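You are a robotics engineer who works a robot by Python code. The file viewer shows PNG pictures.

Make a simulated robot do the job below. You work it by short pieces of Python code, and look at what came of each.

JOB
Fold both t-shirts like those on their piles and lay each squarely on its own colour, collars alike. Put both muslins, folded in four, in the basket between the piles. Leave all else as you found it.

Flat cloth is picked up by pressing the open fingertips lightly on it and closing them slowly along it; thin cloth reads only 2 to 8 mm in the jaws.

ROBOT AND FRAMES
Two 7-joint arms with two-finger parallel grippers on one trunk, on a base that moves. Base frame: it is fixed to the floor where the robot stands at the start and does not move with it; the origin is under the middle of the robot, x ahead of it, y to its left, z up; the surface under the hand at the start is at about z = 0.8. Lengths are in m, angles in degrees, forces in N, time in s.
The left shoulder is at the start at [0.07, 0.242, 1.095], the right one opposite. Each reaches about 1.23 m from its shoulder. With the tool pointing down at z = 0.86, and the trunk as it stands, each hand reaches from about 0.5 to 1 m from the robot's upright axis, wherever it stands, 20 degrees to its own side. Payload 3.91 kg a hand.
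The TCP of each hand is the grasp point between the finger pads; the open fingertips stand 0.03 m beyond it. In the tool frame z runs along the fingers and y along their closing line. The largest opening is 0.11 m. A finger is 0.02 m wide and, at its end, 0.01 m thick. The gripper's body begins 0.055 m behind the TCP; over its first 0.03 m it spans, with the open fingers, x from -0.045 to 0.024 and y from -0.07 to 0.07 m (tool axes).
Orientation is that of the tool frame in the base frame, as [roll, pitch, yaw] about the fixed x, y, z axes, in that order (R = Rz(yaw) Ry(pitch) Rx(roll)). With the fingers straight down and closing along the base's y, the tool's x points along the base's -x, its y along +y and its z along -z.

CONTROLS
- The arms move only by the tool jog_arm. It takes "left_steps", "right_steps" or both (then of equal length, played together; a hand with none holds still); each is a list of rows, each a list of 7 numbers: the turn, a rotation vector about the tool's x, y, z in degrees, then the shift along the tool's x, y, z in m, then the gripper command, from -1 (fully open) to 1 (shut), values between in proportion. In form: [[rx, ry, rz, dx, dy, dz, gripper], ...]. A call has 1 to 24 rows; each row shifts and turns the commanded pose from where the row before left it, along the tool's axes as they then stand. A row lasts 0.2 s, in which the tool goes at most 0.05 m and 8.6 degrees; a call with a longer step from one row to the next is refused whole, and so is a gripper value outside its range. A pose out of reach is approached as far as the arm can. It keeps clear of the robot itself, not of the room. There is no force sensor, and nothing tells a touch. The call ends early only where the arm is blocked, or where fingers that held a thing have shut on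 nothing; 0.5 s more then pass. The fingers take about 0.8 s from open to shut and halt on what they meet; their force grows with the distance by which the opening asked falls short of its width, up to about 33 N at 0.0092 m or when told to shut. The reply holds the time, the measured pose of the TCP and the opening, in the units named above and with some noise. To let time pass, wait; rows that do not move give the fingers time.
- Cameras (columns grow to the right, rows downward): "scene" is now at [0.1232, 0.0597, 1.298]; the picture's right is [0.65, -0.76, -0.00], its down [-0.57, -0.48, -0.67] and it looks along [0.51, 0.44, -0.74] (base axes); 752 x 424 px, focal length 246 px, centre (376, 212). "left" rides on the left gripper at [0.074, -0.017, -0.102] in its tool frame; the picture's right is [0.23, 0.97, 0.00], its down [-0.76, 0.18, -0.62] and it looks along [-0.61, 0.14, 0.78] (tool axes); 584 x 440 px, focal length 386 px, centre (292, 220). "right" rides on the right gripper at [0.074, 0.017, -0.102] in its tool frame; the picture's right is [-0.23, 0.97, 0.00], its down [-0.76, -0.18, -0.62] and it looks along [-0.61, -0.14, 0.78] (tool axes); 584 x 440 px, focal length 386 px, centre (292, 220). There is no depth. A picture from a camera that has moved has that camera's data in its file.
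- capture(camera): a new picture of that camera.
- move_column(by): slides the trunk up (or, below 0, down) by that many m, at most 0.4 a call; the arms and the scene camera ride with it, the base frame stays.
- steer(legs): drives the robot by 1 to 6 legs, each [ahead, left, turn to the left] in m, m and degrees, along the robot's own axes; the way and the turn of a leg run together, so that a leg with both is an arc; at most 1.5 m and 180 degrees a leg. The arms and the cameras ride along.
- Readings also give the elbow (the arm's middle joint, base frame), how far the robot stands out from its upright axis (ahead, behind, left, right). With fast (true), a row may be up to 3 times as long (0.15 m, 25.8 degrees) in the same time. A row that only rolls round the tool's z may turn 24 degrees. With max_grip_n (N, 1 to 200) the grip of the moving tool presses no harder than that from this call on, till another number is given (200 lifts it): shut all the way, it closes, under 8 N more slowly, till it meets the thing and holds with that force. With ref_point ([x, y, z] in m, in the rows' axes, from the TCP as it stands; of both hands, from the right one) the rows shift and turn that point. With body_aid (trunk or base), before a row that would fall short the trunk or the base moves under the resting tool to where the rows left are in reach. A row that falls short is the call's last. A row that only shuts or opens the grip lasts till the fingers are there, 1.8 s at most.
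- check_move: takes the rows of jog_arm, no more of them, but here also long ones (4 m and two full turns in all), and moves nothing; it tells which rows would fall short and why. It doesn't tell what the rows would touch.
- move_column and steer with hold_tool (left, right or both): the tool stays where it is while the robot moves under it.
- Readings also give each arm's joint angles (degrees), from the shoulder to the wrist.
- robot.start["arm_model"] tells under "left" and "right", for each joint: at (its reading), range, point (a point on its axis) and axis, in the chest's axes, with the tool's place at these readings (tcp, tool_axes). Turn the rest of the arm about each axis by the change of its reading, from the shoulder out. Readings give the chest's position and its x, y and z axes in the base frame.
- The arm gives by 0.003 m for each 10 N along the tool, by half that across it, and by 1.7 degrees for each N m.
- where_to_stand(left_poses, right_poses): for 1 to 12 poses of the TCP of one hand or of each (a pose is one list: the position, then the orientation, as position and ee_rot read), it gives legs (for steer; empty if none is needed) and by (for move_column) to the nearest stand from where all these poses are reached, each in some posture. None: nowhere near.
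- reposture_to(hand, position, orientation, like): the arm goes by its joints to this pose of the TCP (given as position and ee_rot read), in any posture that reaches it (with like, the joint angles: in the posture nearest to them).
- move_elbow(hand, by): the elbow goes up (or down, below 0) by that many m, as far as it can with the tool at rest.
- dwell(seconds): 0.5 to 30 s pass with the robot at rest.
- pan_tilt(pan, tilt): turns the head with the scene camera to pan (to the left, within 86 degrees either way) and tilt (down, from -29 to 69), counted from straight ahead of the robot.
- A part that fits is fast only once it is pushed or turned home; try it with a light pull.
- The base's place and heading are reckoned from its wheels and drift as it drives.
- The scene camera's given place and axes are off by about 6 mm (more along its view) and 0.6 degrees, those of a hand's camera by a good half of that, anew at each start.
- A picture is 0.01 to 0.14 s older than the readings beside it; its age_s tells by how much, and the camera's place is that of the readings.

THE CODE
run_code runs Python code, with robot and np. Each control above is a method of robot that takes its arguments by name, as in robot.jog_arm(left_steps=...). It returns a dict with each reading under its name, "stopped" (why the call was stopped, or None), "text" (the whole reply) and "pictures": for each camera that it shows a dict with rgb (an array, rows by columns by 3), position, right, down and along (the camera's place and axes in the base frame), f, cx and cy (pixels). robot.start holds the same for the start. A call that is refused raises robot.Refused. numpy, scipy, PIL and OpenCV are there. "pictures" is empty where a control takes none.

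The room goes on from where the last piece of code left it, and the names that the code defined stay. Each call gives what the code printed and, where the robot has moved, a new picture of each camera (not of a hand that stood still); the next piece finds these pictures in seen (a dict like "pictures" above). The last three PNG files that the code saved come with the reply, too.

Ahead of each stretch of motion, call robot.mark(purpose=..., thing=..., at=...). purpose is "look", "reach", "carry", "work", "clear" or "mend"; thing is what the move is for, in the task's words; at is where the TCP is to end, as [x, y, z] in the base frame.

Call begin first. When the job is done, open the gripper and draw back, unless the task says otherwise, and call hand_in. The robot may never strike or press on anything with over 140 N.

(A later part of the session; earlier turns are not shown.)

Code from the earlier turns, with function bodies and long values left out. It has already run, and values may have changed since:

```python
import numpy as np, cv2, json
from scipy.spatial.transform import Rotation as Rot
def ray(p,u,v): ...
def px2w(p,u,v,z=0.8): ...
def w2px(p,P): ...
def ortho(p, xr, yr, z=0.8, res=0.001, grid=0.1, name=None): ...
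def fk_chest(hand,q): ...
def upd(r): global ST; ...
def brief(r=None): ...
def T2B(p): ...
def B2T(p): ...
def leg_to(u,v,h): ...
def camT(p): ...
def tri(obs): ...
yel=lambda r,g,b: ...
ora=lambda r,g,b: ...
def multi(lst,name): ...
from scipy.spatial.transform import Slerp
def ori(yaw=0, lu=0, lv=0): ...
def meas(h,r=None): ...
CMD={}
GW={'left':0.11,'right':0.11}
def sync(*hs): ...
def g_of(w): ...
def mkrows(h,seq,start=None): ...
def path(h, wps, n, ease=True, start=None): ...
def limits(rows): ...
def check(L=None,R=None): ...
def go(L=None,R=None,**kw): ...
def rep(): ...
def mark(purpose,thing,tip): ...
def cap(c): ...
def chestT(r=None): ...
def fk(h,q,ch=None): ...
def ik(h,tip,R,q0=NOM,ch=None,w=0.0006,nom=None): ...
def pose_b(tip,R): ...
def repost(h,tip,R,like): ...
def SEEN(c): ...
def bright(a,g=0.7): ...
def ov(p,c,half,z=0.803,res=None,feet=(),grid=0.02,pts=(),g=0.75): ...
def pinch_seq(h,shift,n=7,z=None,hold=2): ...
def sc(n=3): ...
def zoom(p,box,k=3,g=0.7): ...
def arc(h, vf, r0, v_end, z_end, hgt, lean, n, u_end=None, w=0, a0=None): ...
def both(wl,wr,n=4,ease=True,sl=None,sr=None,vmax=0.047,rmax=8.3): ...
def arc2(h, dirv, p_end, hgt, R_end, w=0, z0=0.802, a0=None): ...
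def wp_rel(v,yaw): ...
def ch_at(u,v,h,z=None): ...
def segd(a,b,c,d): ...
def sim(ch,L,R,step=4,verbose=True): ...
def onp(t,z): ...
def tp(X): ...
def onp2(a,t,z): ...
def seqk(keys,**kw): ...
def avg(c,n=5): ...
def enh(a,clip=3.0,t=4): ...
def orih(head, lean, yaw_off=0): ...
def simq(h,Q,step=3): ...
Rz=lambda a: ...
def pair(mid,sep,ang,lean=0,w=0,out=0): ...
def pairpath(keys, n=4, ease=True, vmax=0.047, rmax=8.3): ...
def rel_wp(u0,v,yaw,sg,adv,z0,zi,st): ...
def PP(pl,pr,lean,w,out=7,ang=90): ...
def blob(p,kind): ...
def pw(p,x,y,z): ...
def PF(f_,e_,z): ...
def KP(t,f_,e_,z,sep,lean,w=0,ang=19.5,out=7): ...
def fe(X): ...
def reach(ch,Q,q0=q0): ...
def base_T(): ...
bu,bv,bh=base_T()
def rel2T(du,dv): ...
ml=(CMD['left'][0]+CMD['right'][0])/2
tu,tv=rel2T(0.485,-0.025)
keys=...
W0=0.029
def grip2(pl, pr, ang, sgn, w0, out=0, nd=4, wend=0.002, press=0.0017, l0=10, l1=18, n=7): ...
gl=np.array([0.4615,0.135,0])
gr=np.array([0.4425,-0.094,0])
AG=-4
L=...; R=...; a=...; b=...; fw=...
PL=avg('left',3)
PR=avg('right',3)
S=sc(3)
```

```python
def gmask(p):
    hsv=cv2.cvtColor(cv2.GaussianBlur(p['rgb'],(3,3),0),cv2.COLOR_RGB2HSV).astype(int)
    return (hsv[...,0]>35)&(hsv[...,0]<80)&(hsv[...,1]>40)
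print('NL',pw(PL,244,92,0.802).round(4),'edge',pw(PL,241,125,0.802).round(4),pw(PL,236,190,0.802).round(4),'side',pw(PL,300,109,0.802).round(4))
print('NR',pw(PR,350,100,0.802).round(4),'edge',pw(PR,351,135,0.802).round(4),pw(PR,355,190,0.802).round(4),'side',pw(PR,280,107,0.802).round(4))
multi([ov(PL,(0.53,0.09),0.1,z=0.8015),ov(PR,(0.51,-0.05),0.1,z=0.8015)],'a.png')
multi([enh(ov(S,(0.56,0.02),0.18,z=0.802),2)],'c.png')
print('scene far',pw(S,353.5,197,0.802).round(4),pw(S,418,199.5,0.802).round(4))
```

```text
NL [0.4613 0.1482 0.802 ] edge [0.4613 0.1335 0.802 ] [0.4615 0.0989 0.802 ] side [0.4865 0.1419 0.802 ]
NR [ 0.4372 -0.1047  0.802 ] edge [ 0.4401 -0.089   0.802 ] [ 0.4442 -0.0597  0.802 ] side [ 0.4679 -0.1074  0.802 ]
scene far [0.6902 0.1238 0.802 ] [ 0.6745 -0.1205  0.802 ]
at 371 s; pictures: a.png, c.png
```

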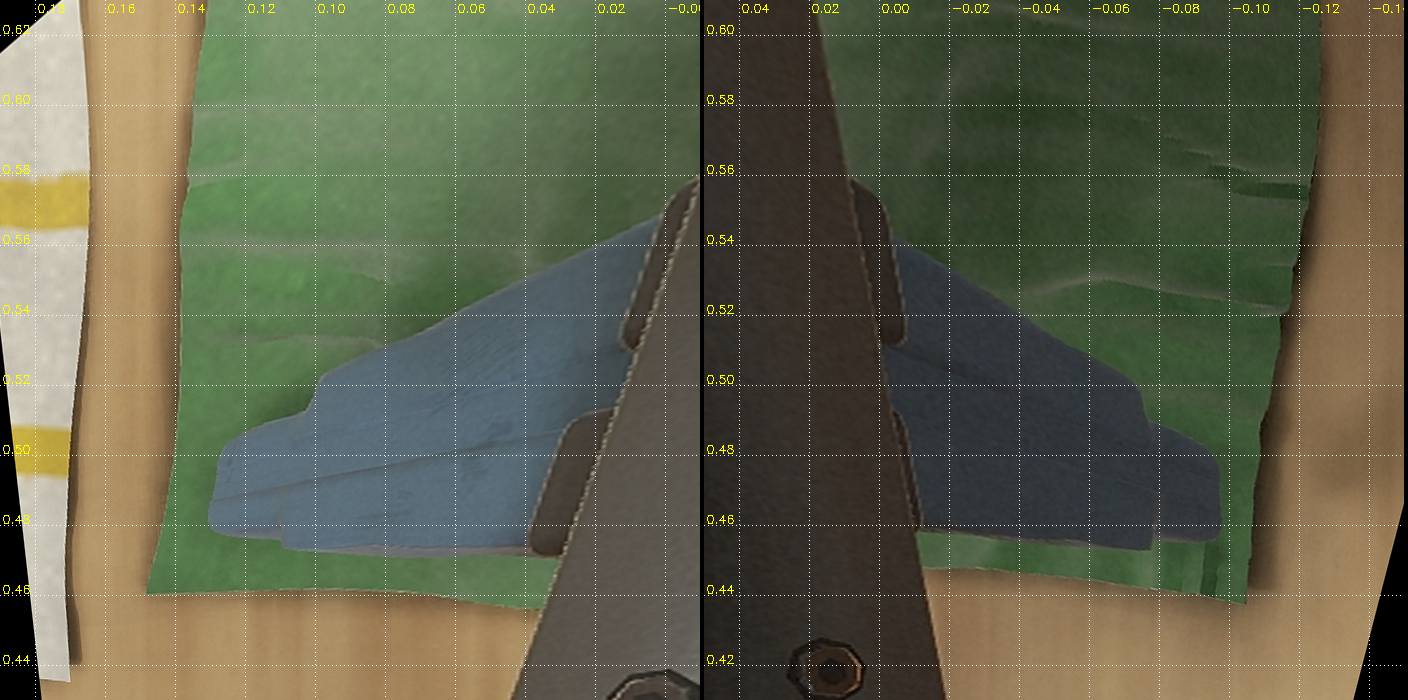

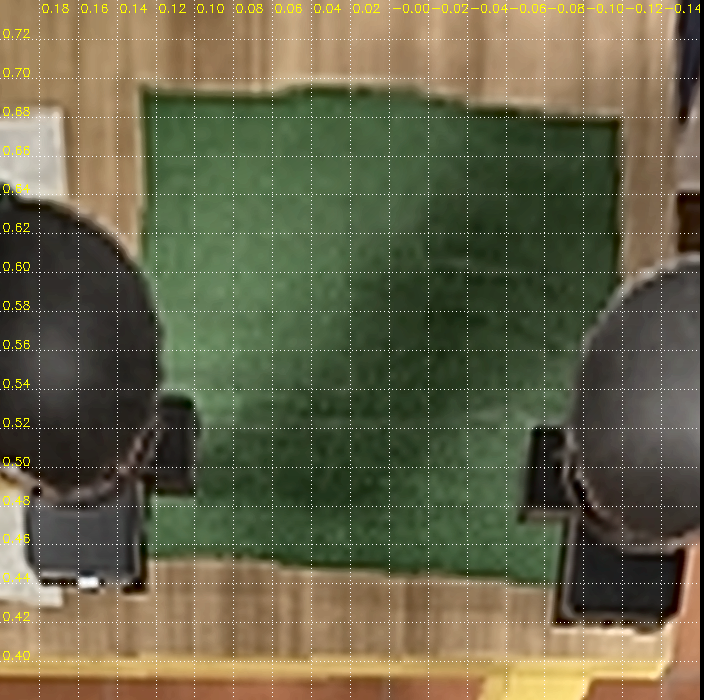

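```python
def pinch2(pl,pr,ang,w0,shift,out=0,z=0.7996,nd=6,n=8,lean=0,hover=0.014):
    fw=np.array([np.cos(np.radians(ang)),np.sin(np.radians(ang)),0]); z=z+0.01*np.sin(np.radians(out))
    def pose(k):
        return PP(np.r_[pl[:2],z]+fw*shift*k,np.r_[pr[:2],z]+fw*shift*k,lean,w0*(1-k),out=out,ang=ang)
    a,b=pose(0); up=np.array([0,0,hover])
    L,R=both([(0.65,a[0]+up,a[1],a[2]),(1,*a)],[(0.65,b[0]+up,b[1],b[2]),(1,*b)],n=nd)
    L+=[L[-1]]; R+=[R[-1]]
    for i in range(1,n+1):
        a,b=pose(i/n); L.append(a); R.append(b)
    return L+[L[-1]]*2,R+[R[-1]]*2
gl=np.array([0.484,0.131,0]); gr=np.array([0.4635,-0.093,0]); AG=-4; W0=0.034
L,R=pinch2(gl,gr,AG,W0,0.008)
mark('mend','green muslin, near corners',L[-1][0])
if check(L,R):
    go(L,R)
    mark('work','green muslin: first fold, near edge onto far edge',[0.68,0.12,0.81])
    a,b=PP(CMD['left'][0]+fw*0.005+[0,0,0.03],CMD['right'][0]+fw*0.005+[0,0,0.03],0,0,out=0,ang=AG)
    L,R=both([(1,*a)],[(1,*b)],n=3); go(L,R)
PL=avg('left',3); PR=avg('right',3); S=sc(3)
multi([bright(PL['rgb'],0.6),bright(PR['rgb'],0.6)],'b.png')
```

```text
left 17 rows, max step [0.008 5.596]
right 17 rows, max step [0.008 5.596]
every row is in reach
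left tip [0.4914 0.1303 0.8016] err mm [-0.6 -0.1  2. ] rot err [0.1 0.1 0. ] w 0.0027 q [80.0, 36.4, -120.0, 122.7, 61.2, -65.6, 1.7]
right tip [ 0.4709 -0.0942  0.8013] err mm [-0.6 -0.7  1.7] rot err [ 0.1  0.1 -0.2] w 0.002 q [81.9, 41.1, -123.8, 125.8, 59.1, -63.4, 7.4]
t 374.0 chest [-0.0245, 0.0448, 1.3462]
left tip [0.4963 0.1301 0.8287] err mm [-0.7 -0.  -0.9] rot err [0.1 0.2 0. ] w 0.002 q [82.4, 36.9, -119.5, 124.3, 63.7, -66.5, 1.5]
right tip [ 0.4762 -0.0944  0.8298] err mm [-0.3 -0.5  0.2] rot err [ 0.1 -0.  -0.2] w 0.002 q [84.1, 42.0, -122.6, 127.6, 61.5, -64.8, 6.7]
t 375.8 chest [-0.0233, 0.0449, 1.3456]
at 376 s; pictures: scene, right, left, b.png
```

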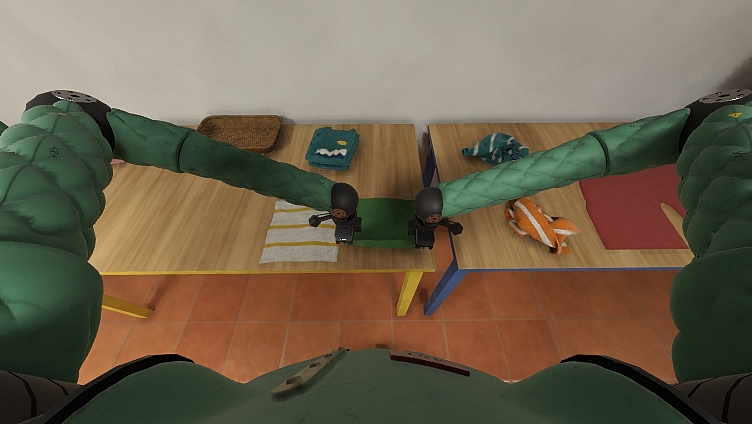

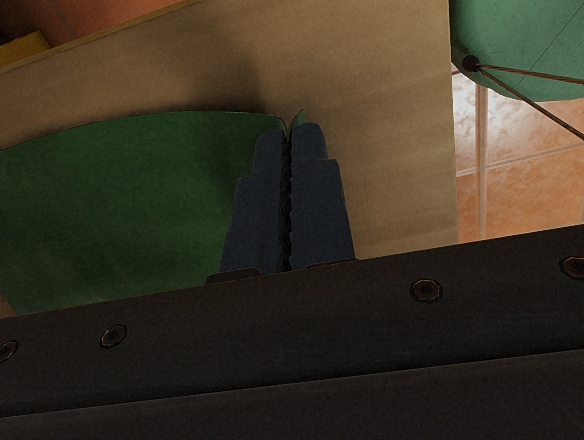

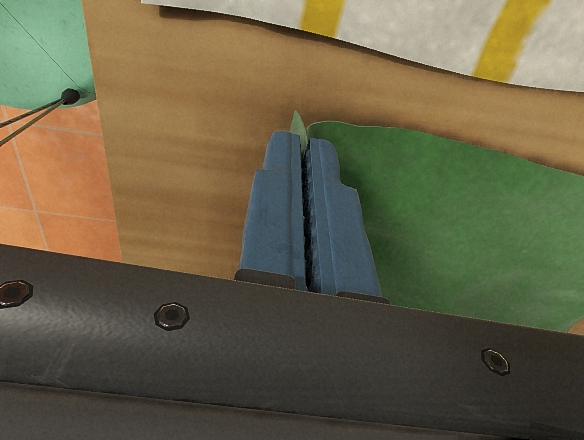

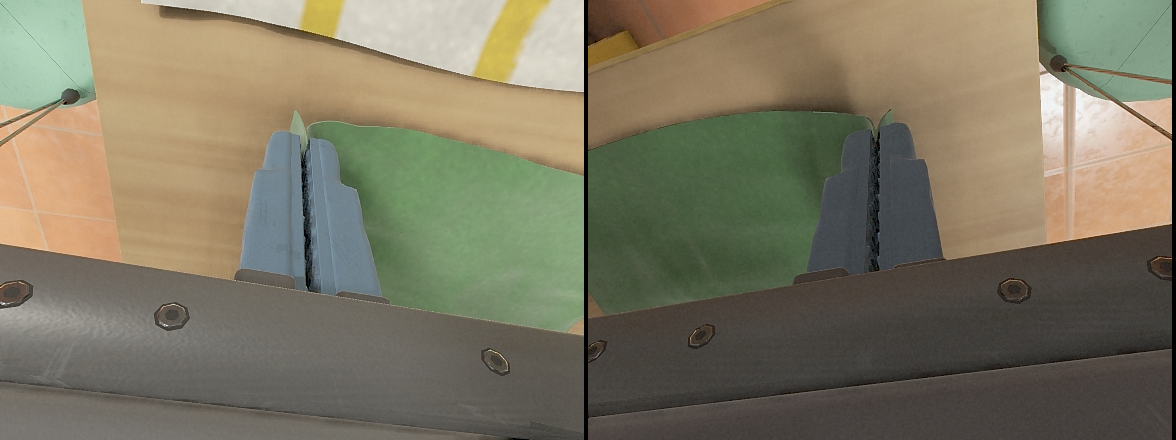

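```python
a,b=PP([0.657,0.113,0.814],[0.640,-0.110,0.814],45,0,out=0,ang=AG)
wl=arc2('left',[1,0,0],a[0],0.058,a[1]); wr=arc2('right',[1,0,0],b[0],0.058,b[1])
L,R=both(wl,wr,n=12,vmax=0.035)
print(np.round([x[0] for x in L],3))
if check(L,R): go(L,R)
PL=avg('left',3); PR=avg('right',3); S=sc(4)
multi([bright(PL['rgb'],0.6),bright(PR['rgb'],0.6)],'b.png')
multi([enh(ov(S,(0.62,0.01),0.18,z=0.803),2)],'c.png')
multi([ov(PL,(0.63,0.07),0.1,z=0.8015),ov(PR,(0.61,-0.07),0.1,z=0.8015)],'a.png')
```

```text
[[0.502 0.13  0.835]
 [0.509 0.129 0.842]
 [0.521 0.128 0.85 ]
 [0.539 0.126 0.859]
 [0.564 0.123 0.865]
 [0.593 0.12  0.865]
 [0.619 0.117 0.86 ]
 [0.638 0.115 0.849]
 [0.65  0.114 0.838]
 [0.654 0.113 0.828]
 [0.656 0.113 0.82 ]
 [0.657 0.113 0.814]]
left 12 rows, max step [0.031 5.72 ]
right 12 rows, max step [0.032 5.72 ]
every row is in reach
left tip [0.6558 0.1114 0.8138] err mm [-1.2 -1.6 -0.2] rot err [-0.2  0.  -0.4] w 0.002 q [76.7, 22.8, -110.8, 77.3, 117.8, -91.2, -43.6]
right tip [ 0.6397 -0.1104  0.8151] err mm [-0.3 -0.4  1.1] rot err [-0.1 -0.2 -0.2] w 0.002 q [78.9, 30.7, -114.0, 82.4, 119.9, -87.0, -42.3]
t 378.8 chest [-0.0197, 0.0453, 1.3456]
at 382 s; pictures: scene, right, left, b.png, c.png, a.png
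```

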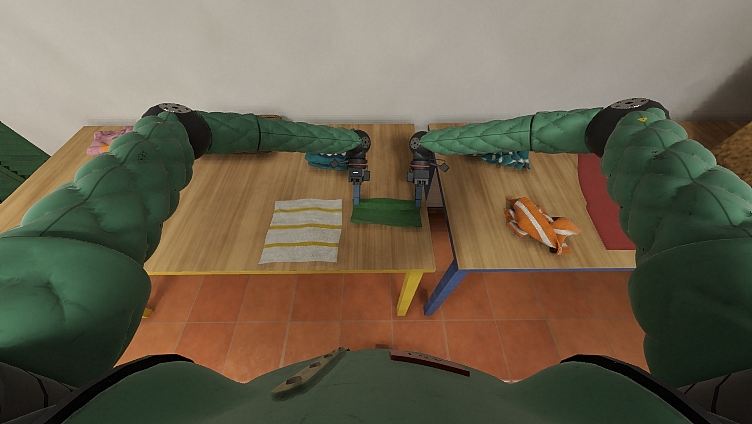

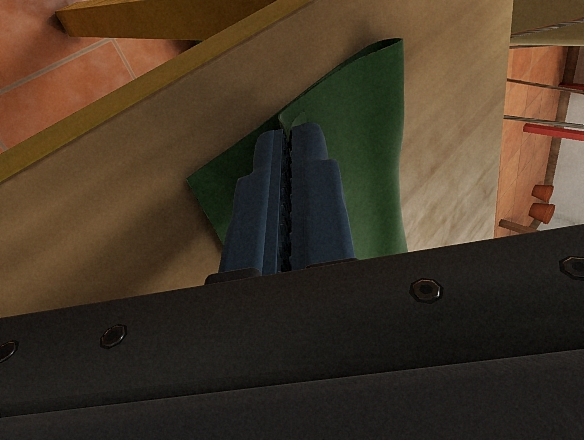

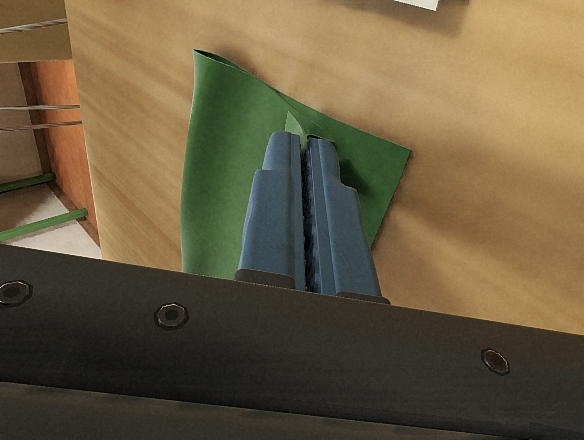

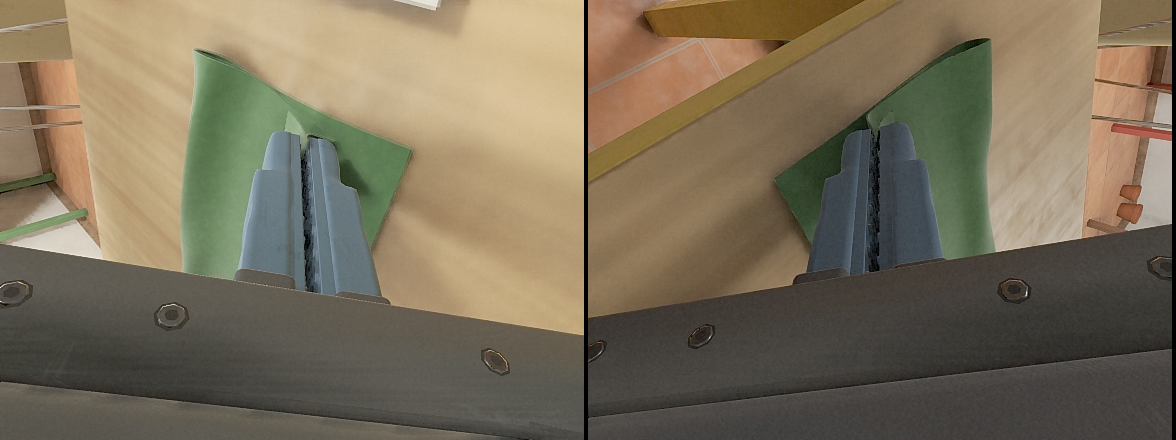

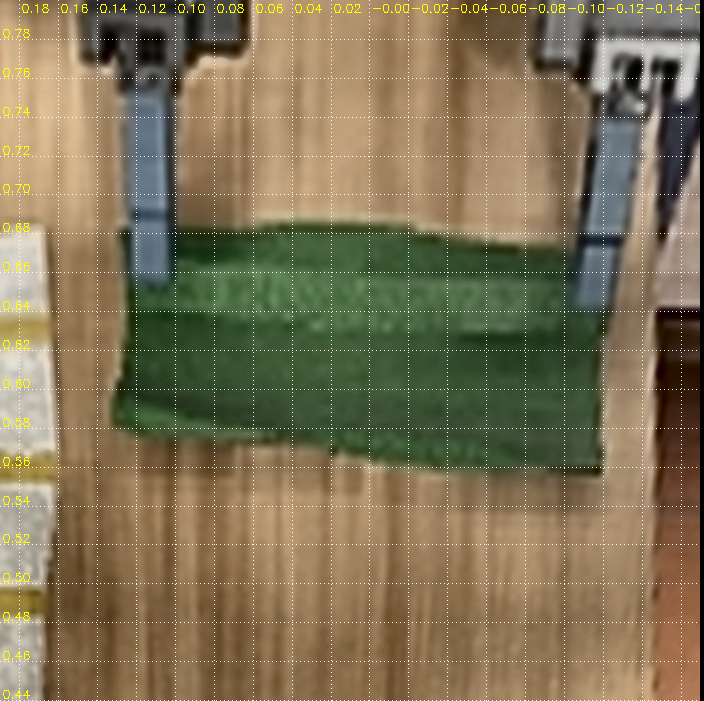

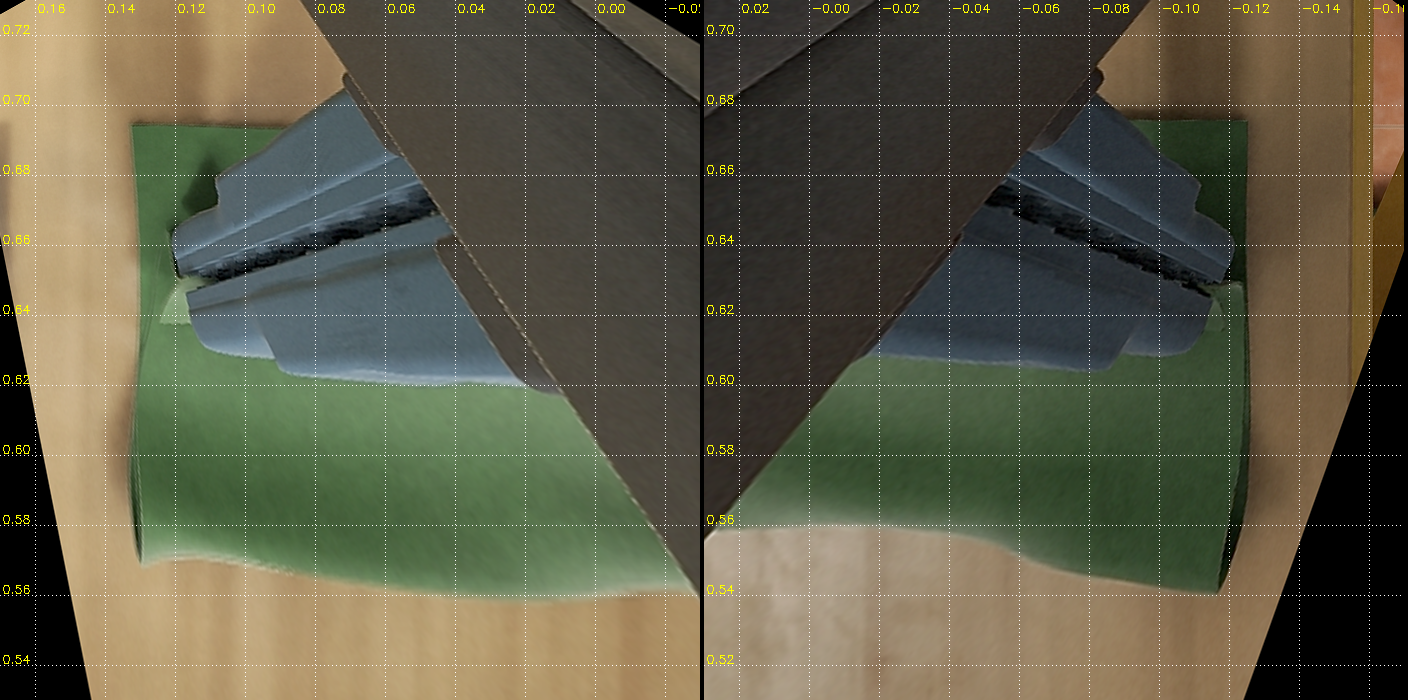

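```python
def open_keep(h,w,keepdir,n=4,dz=0,R1=None):
    # open with the finger on the side `keepdir` staying where it is
    p,R=CMD[h]; w0=max(GW[h],0.002); y=R[:,1]*np.sign(R[:,1]@np.asarray(keepdir,float)); fix=p+y*w0/2
    sl=Slerp([0,1],Rot.from_matrix(np.array([R,R if R1 is None else R1]))); out=[]
    for i in range(1,n+1):
        k=i/n; Rk=sl(k).as_matrix(); yk=Rk[:,1]*np.sign(R[:,1]@np.asarray(keepdir,float)); wk=w0+(w-w0)*k
        out.append((fix-yk*wk/2+[0,0,dz*k],Rk,wk))
    return out
L=open_keep('left',0.045,fw,4); R=open_keep('right',0.045,fw,4)
go(L,R)
PL=avg('left',3); PR=avg('right',3); S=sc(4)
multi([bright(PL['rgb'],0.6),bright(PR['rgb'],0.6)],'b.png')
multi([enh(ov(S,(0.62,0.01),0.18,z=0.803),2)],'c.png')
```

```text
left tip [0.6413 0.1131 0.8287] err mm [-0.6 -1.  -0.5] rot err [ 0.   0.1 -0.4] w 0.0449 q [77.9, 24.2, -111.2, 80.8, 118.3, -90.6, -41.7]
right tip [ 0.6246 -0.1094  0.8298] err mm [-0.2 -0.5  0.6] rot err [ 0.1 -0.3 -0.1] w 0.0452 q [79.6, 32.2, -113.6, 85.9, 119.7, -86.6, -40.4]
t 386.6 chest [-0.0202, 0.045, 1.3456]
at 387 s; pictures: scene, right, left, b.png, c.png
```

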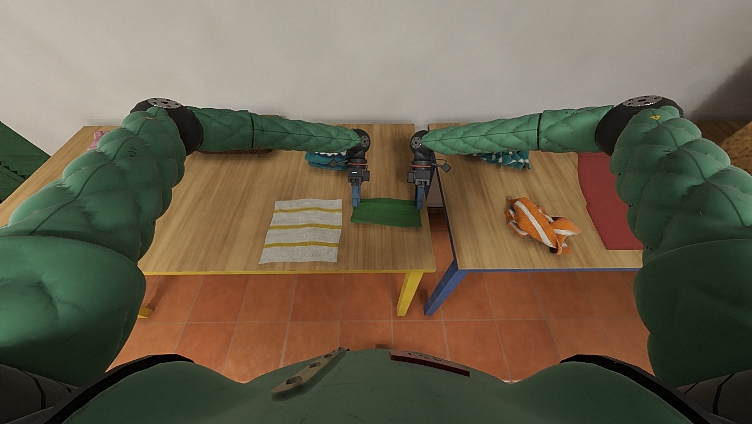

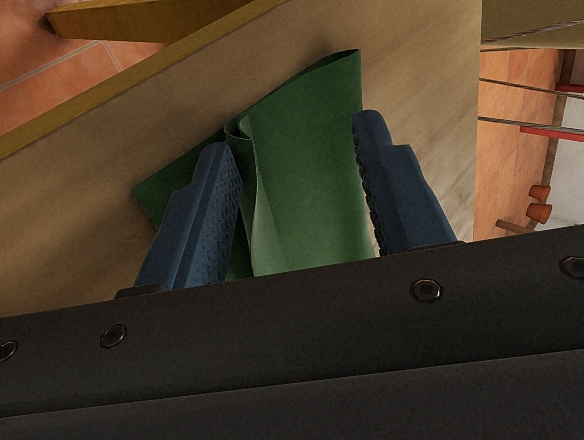

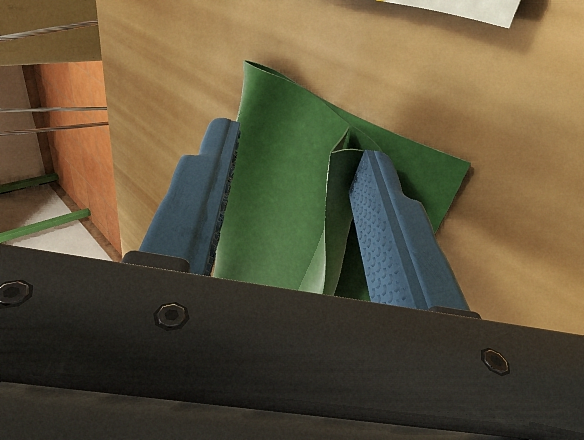

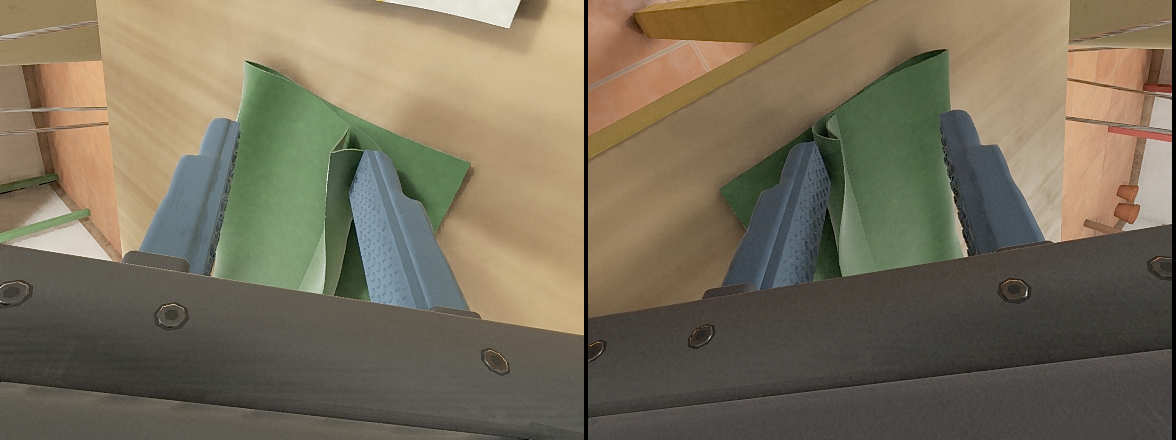

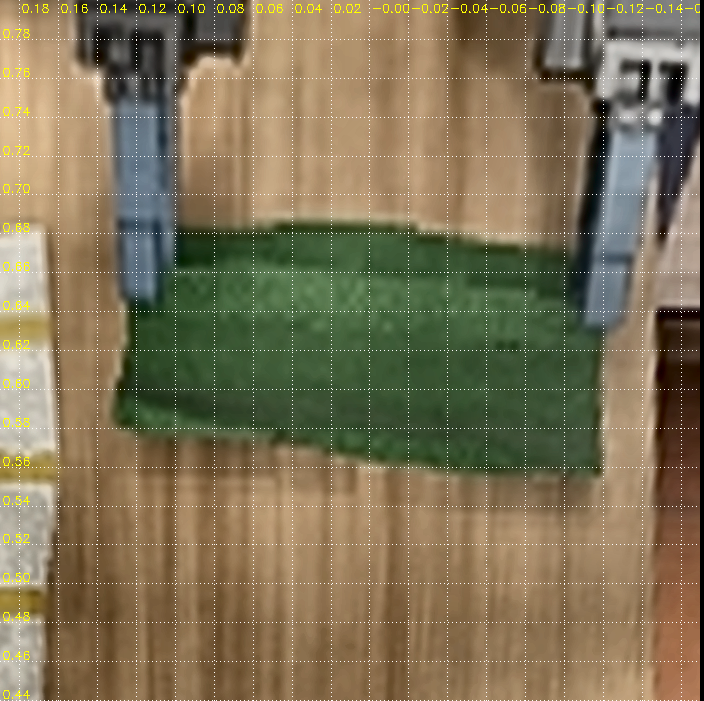

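```python
for z in (0.812,0.82): print(z,pw(PL,331,152,z).round(4),pw(PL,326,220,z).round(4),pw(PR,255,135,z).round(4),pw(PR,256,200,z).round(4))
def unroll_seq(h,p0,fwv,Rfun,w1=0.072,n=8,zc=0.8008,lean=-3.0):
    # p0: centre with the fingers nearly shut; the back finger stays, the front one sweeps
    out=[]; w0=0.006; fix=np.r_[p0[:2],zc]-fwv*w0/2
    for i in range(0,n+1):
        k=i/n; w=w0+(w1-w0)*k; ln=lean*(1 if k<0.8 else (1-k)/0.2)
        out.append((fix+fwv*w/2+[0,0,(w/2+0.005)*np.sin(np.radians(-ln))],Rfun(ln),w))
    return out
Rl=lambda ln:PP([0,0,0],[0,0,0],ln,0,out=0,ang=AG)[0][1]; Rr=lambda ln:PP([0,0,0],[0,0,0],ln,0,out=0,ang=AG)[1][1]
UL=unroll_seq('left',np.array([0.615,0.108]),fw,Rl); UR=unroll_seq('right',np.array([0.596,-0.100]),fw,Rr)
def approach(h,U,Rf):
    p,R=CMD[h]
    return [(0.25,p+fw*0.016+[0,0,0.018],Rf(38),0.04),(0.55,(p+U[0][0])/2*[1,1,0]+[0,0,0.85],Rf(16),0.018),(0.8,U[0][0]+[0,0,0.02],Rf(1),0.006),(1,*U[0])]
L,R=both(approach('left',UL,Rl),approach('right',UR,Rr),n=9)
L+=UL+[UL[-1]]; R+=UR+[UR[-1]]
mark('work','green muslin: sweep the curled edge flat',L[-1][0])
ok=check(L,R)
```

```text
0.812 [0.6455 0.1153 0.812 ] [0.652  0.0848 0.812 ] [ 0.6246 -0.1189  0.812 ] [ 0.6362 -0.0931  0.812 ]
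0.82 [0.6509 0.1196 0.82  ] [0.6569 0.091  0.82  ] [ 0.6294 -0.1234  0.82  ] [ 0.6402 -0.0994  0.82  ]
left 24 rows, max step [0.018 8.023]
right 24 rows, max step [0.019 8.023]
every row is in reach
at 387 s; pictures: scene
```

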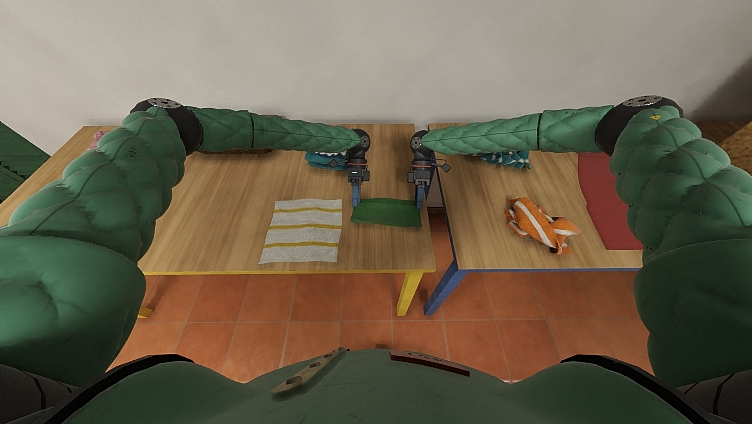

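```python
go(L,R)
PL=avg('left',3); PR=avg('right',3); S=sc(4)
multi([bright(PL['rgb'],0.6),bright(PR['rgb'],0.6)],'b.png')
multi([enh(ov(S,(0.62,0.01),0.18,z=0.803),2)],'c.png')
```

```text
left tip [0.6465 0.1053 0.8024] err mm [-1.4 -0.4  1.6] rot err [ 0.2 -0.1 -0.1] w 0.0718 q [83.6, 30.4, -117.9, 104.7, 74.4, -61.8, -13.3]
right tip [ 0.6279 -0.1029  0.8019] err mm [-1.  -0.6  1.1] rot err [ 0.   0.  -0.3] w 0.0725 q [85.8, 37.3, -121.6, 108.8, 73.4, -59.1, -9.4]
t 391.6 chest [-0.0225, 0.0448, 1.3452]
at 392 s; pictures: scene, right, left, b.png, c.png
```

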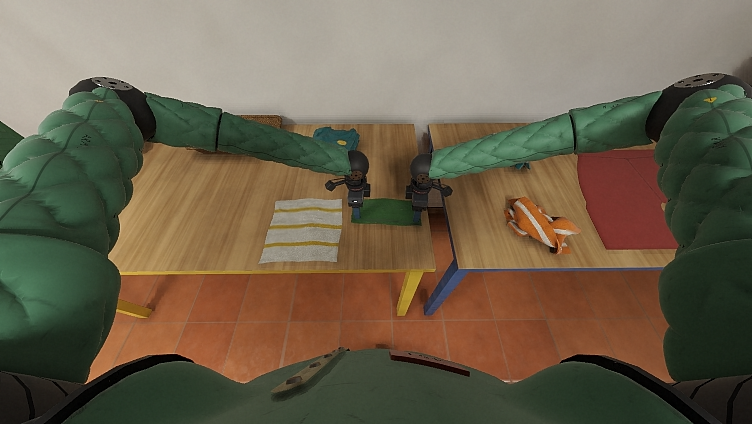

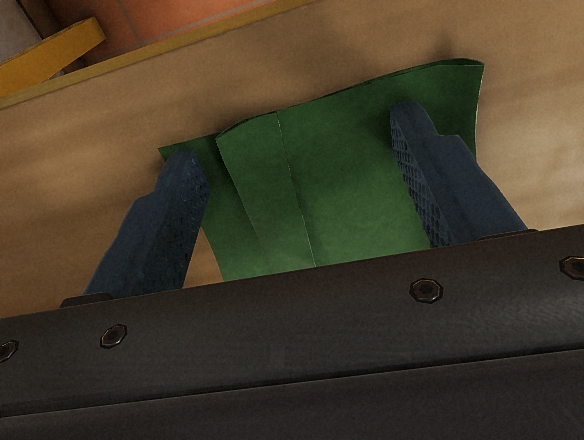

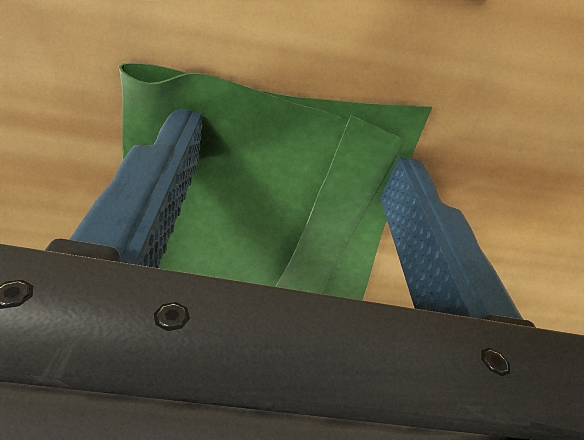

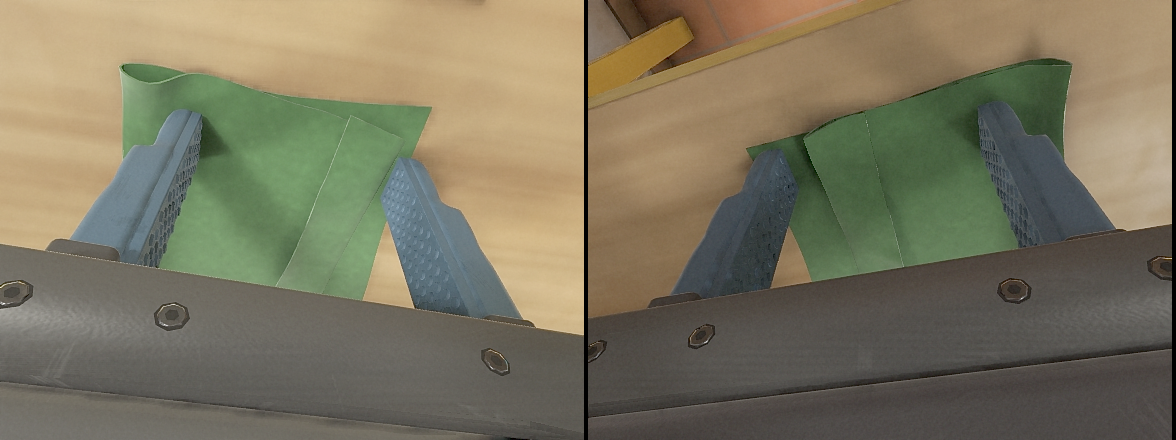

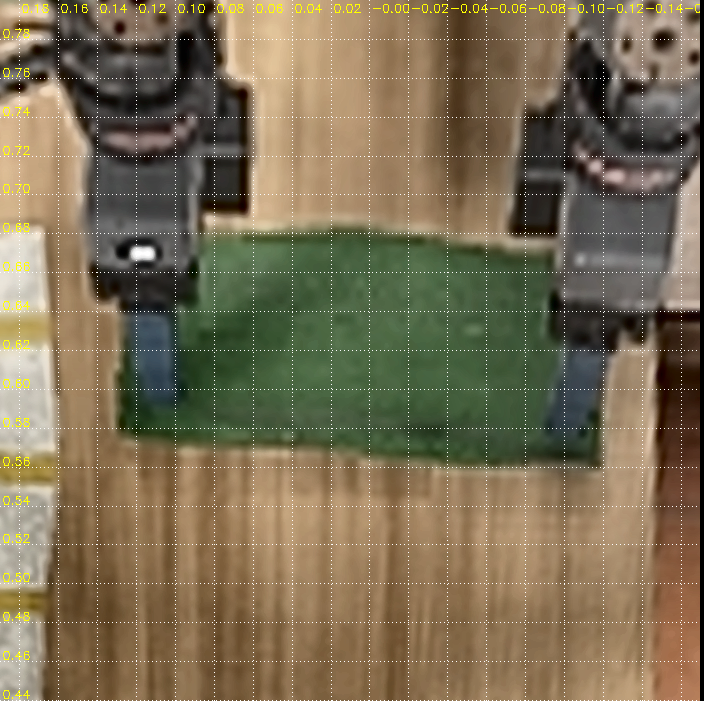

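```python
z=0.804
print('L edge',[pw(PL,*x,z).round(4) for x in [(351,115),(328,175),(278,286)]]); print('L apex',[pw(PL,*x,z).round(4) for x in [(401,137),(378,190),(322,292)]],'far',pw(PL,432,107,0.801).round(4),pw(PL,363,297,0.801).round(4),'fold',pw(PL,120,67,0.806).round(4))
print('R edge',[pw(PR,*x,z).round(4) for x in [(277,112),(291,170),(315,265)]]); print('R apex',[pw(PR,*x,z).round(4) for x in [(217,135),(235,185),(278,268)]],'far',pw(PR,159,148,0.801).round(4),pw(PR,225,279,0.801).round(4),'fold',pw(PR,484,63,0.806).round(4))
multi([ov(PL,(0.65,0.08),0.07,z=0.804,grid=0.01,feet=[(*CMD['left'],0.072)]),ov(PR,(0.63,-0.075),0.07,z=0.804,grid=0.01,feet=[(*CMD['right'],0.072)])],'a.png')
```

```text
L edge [array([0.6635, 0.1274, 0.804 ]), array([0.6608, 0.1017, 0.804 ]), array([0.65  , 0.0344, 0.804 ])]
L apex [array([0.6839, 0.122 , 0.804 ]), array([0.6824, 0.0979, 0.804 ]), array([0.6726, 0.0334, 0.804 ])] far [0.6922 0.1337 0.801 ] [0.6956 0.0296 0.801 ] fold [0.585  0.1323 0.806 ]
R edge [array([ 0.6262, -0.1253,  0.804 ]), array([ 0.6286, -0.1013,  0.804 ]), array([ 0.6335, -0.0484,  0.804 ])]
R apex [array([ 0.6499, -0.1235,  0.804 ]), array([ 0.6521, -0.1014,  0.804 ]), array([ 0.6508, -0.0517,  0.804 ])] far [ 0.6744 -0.124   0.801 ] [ 0.6796 -0.0494  0.801 ] fold [ 0.5576 -0.1217  0.806 ]
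at 392 s; pictures: a.png
```

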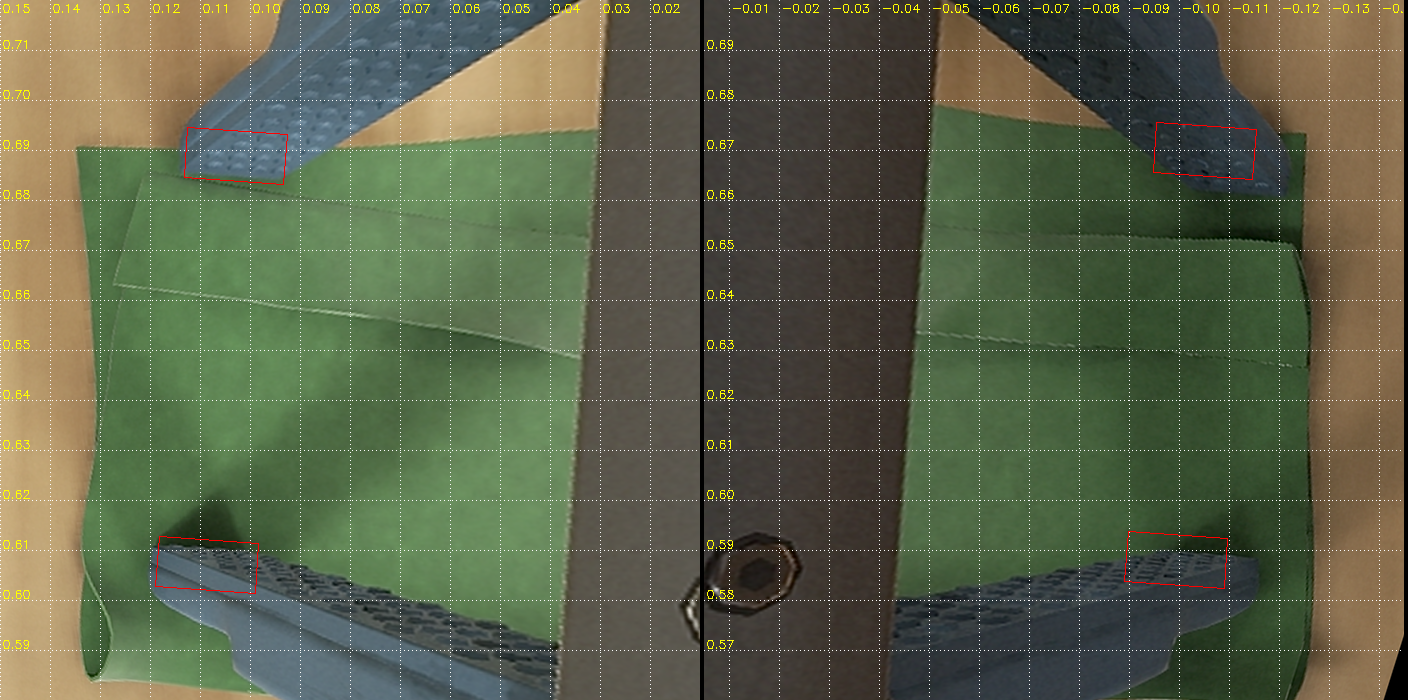

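```python
def roll_seq(face,v,Rf,back,fwd,w0=0.03,n=9,z=0.7999,fwv=None):
    fwv=fw if fwv is None else fwv; out=[]; c0=np.array([face,v,z])-fwv*w0/2
    for i in range(n+1):
        k=i/n; w=w0+(back+fwd)*k; ln=-np.degrees(0.0007/(w+0.01))
        out.append((c0+fwv*(fwd-back)*k/2,Rf(ln),w))
    return out
UL=roll_seq(0.660,0.098,Rl,0.008,0.046); UR=roll_seq(0.631,-0.092,Rr,0.0,0.052)
def appr(h,U):
    p,R=CMD[h]; return [(0.3,p+[0,0,0.016],R,GW[h]),(0.72,U[0][0]+[0,0,0.017],U[0][1],U[0][2]),(1,*U[0])]
L,R=both(appr('left',UL),appr('right',UR),n=7)
L+=UL+[UL[-1]]; R+=UR+[UR[-1]]
mark('mend','green muslin: roll the doubled edge out',L[-1][0])
if check(L,R): go(L,R)
PL=avg('left',3); PR=avg('right',3); S=sc(4)
multi([bright(PL['rgb'],0.6),bright(PR['rgb'],0.6)],'b.png')
multi([enh(ov(S,(0.62,0.01),0.18,z=0.803),2)],'c.png')
```

```text
left 18 rows, max step [0.009 0.522]
right 18 rows, max step [0.012 0.522]
every row is in reach
left tip [0.6625 0.0972 0.8022] err mm [-1.5 -0.5  2.3] rot err [ 0.3  0.5 -0.1] w 0.0839 q [83.5, 29.1, -117.4, 102.2, 76.0, -61.8, -15.0]
right tip [ 0.6413 -0.093   0.8016] err mm [-0.7 -0.2  1.7] rot err [ 0.   0.3 -0.3] w 0.0819 q [86.0, 35.7, -121.6, 106.9, 74.6, -58.8, -10.0]
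t 395.5 chest [-0.0227, 0.0448, 1.3453]
at 396 s; pictures: scene, right, left, b.png, c.png
```

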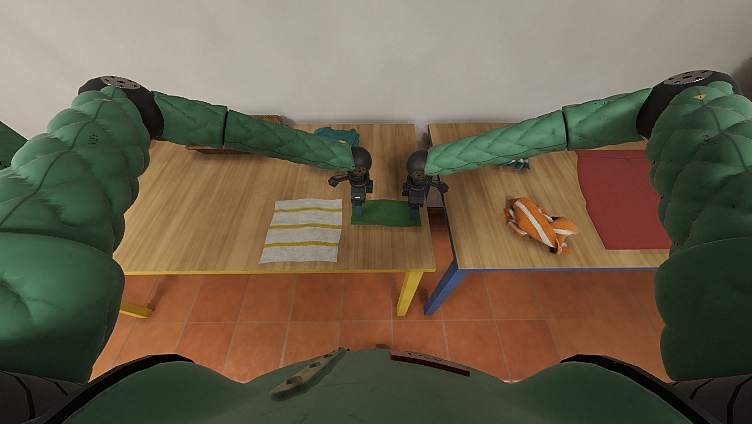

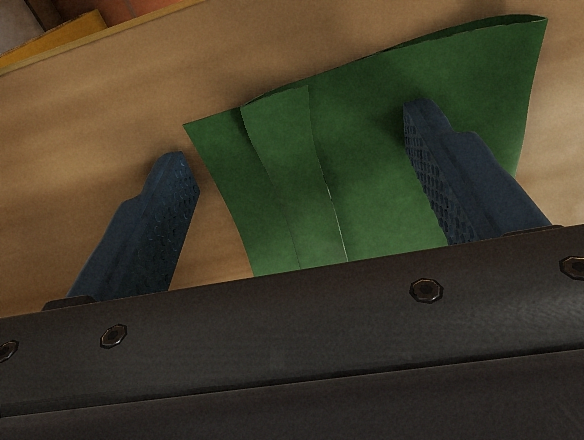

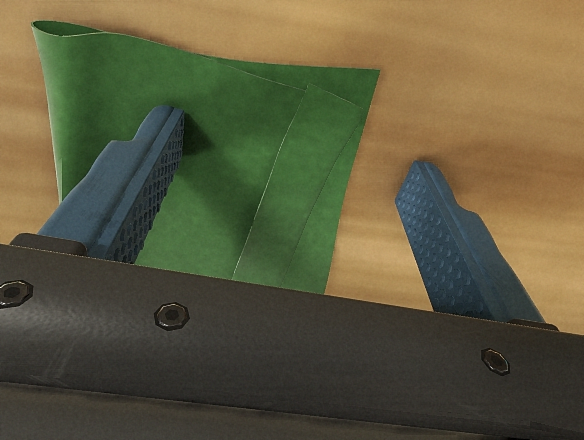

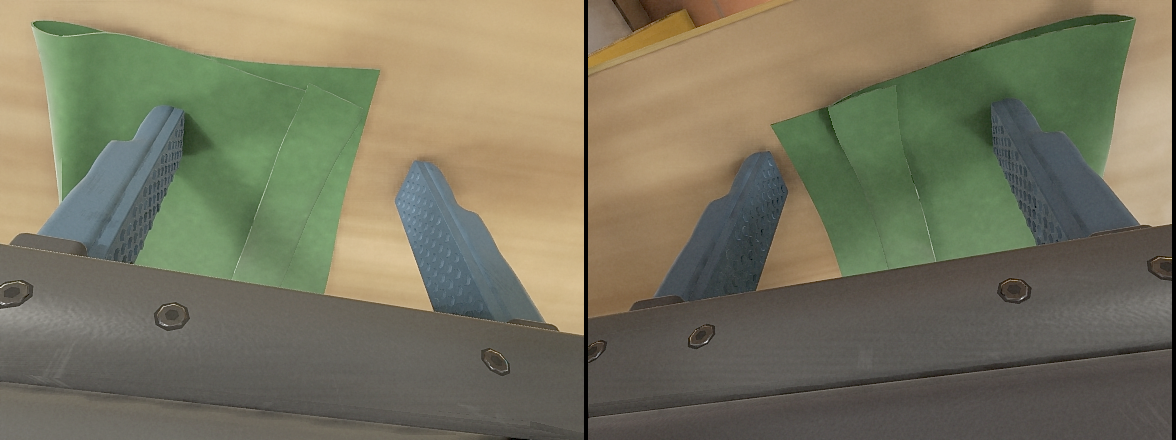

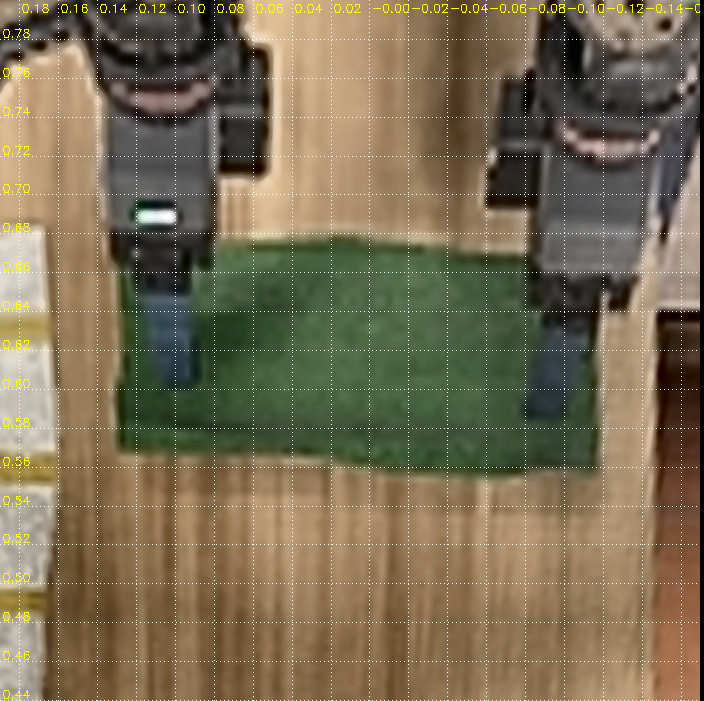

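```python
print('L',[pw(PL,*x,0.804).round(4) for x in [(32,25),(41,70),(48,110),(58,190)]])
print('R',[pw(PR,*x,0.804).round(4) for x in [(547,18),(538,65),(529,115),(517,175)]])
print('S',[pw(S,*x,0.803).round(4) for x in [(352,223),(385,225),(419,226.5)]])
multi([ov(PL,(0.62,0.08),0.08,z=0.804,grid=0.01,feet=[(*CMD['left'],GW['left'])]),ov(PR,(0.60,-0.075),0.08,z=0.804,grid=0.01,feet=[(*CMD['right'],GW['right'])])],'a.png')
```

```text
L [array([0.5749, 0.1324, 0.804 ]), array([0.5744, 0.1186, 0.804 ]), array([0.5735, 0.1045, 0.804 ]), array([0.5698, 0.0697, 0.804 ])]
R [array([ 0.5521, -0.1192,  0.804 ]), array([ 0.5536, -0.1053,  0.804 ]), array([ 0.5553, -0.088 ,  0.804 ]), array([ 0.5582, -0.0631,  0.804 ])]
S [array([0.573 , 0.1242, 0.803 ]), array([0.563 , 0.0081, 0.803 ]), array([ 0.555 , -0.1104,  0.803 ])]
at 396 s; pictures: a.png
```

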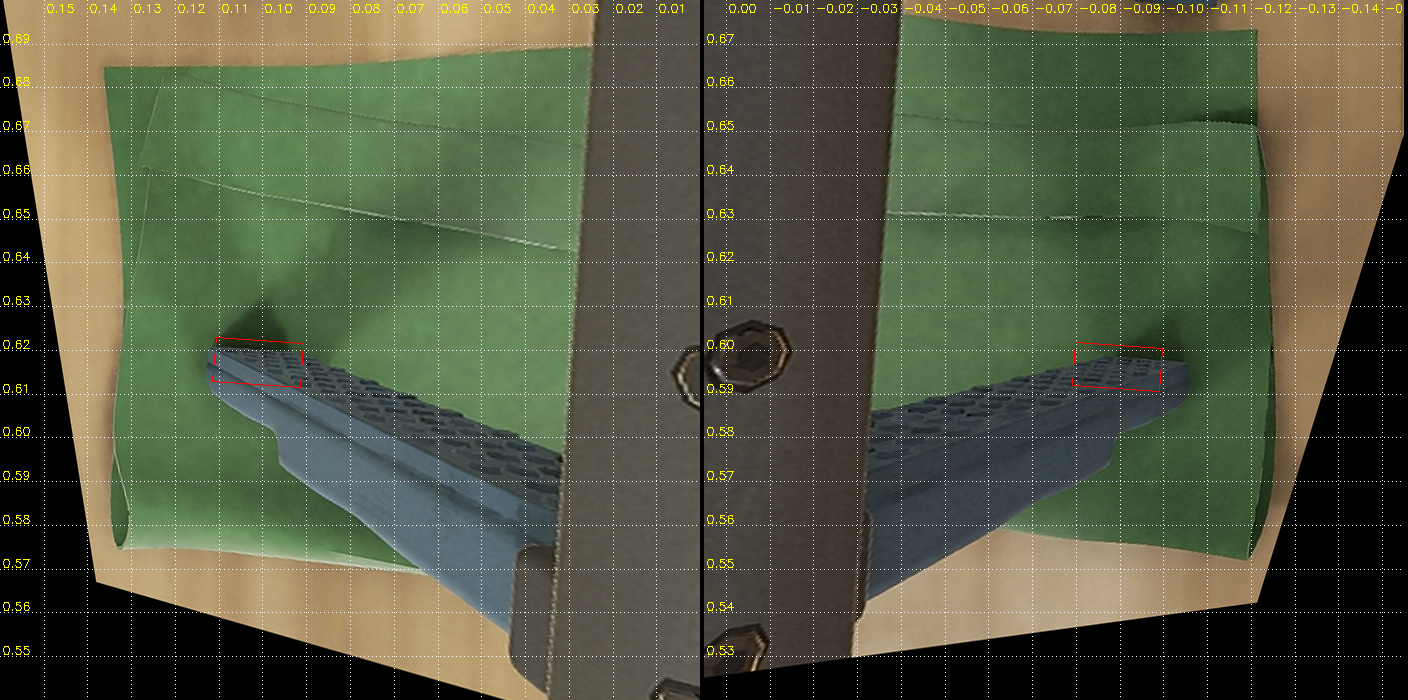

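```python
W0=0.031; gl=np.array([0.5865,0.117,0]); gr=np.array([0.5680,-0.099,0])
def pinch3(pl,pr,ang,w0,shift,out=0,z=0.7998,n=8,lean=0):
    fwv=np.array([np.cos(np.radians(ang)),np.sin(np.radians(ang)),0]); z=z+0.008*np.sin(np.radians(out))
    Q=[PP(np.r_[pl[:2],z]+fwv*shift*i/n,np.r_[pr[:2],z]+fwv*shift*i/n,lean,w0*(1-i/n),out=out,ang=ang) for i in range(n+1)]
    Q+=[Q[-1]]*2
    return [q[0] for q in Q],[q[1] for q in Q]
UL,UR=pinch3(gl,gr,AG,W0,0.012,lean=-2)
def appr(h,U,up=0.02):
    p,R=CMD[h]; return [(0.25,p+[0,0,up],R,GW[h]),(0.74,U[0][0]+[0,0,up],U[0][1],U[0][2]),(1,*U[0])]
L,R=both(appr('left',UL),appr('right',UR),n=8)
L+=UL; R+=UR
mark('mend','green muslin: take it by its fold to let the edge drop open',L[-1][0])
if check(L,R):
    go(L,R)
    a,b=PP(CMD['left'][0]+fw*0.005+[0,0,0.03],CMD['right'][0]+fw*0.005+[0,0,0.03],-2,0,out=0,ang=AG)
    L,R=both([(1,*a)],[(1,*b)],n=3); go(L,R)
PL=avg('left',3); PR=avg('right',3); S=sc(3)
multi([bright(PL['rgb'],0.6),bright(PR['rgb'],0.6)],'b.png')
```

```text
left 19 rows, max step [0.038 0.6  ]
right 19 rows, max step [0.035 0.597]
every row is in reach
left tip [0.5968 0.1155 0.8021] err mm [-1.7 -0.7  2.3] rot err [ 0.4 -0.  -0.2] w 0.0031 q [83.4, 32.6, -119.7, 111.7, 67.8, -62.0, -6.4]
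right tip [ 0.5792 -0.0994  0.8015] err mm [-0.8  0.4  1.7] rot err [ 0.1 -0.2 -0.1] w 0.0023 q [85.4, 38.6, -123.2, 115.3, 66.1, -59.5, -1.7]
t 399.4 chest [-0.0238, 0.0447, 1.3457]
left tip [0.6027 0.1151 0.8297] err mm [-0.8 -0.8 -0.1] rot err [ 0.3 -0.1 -0.2] w 0.0023 q [85.7, 33.1, -119.2, 113.1, 69.9, -62.9, -6.9]
right tip [ 0.5848 -0.1008  0.8308] err mm [-0.1 -0.6  1. ] rot err [ 0.1 -0.2 -0.1] w 0.0023 q [88.1, 39.4, -122.9, 116.8, 68.3, -60.4, -2.4]
t 400.5 chest [-0.0225, 0.045, 1.3459]
at 400 s; pictures: scene, right, left, b.png
```

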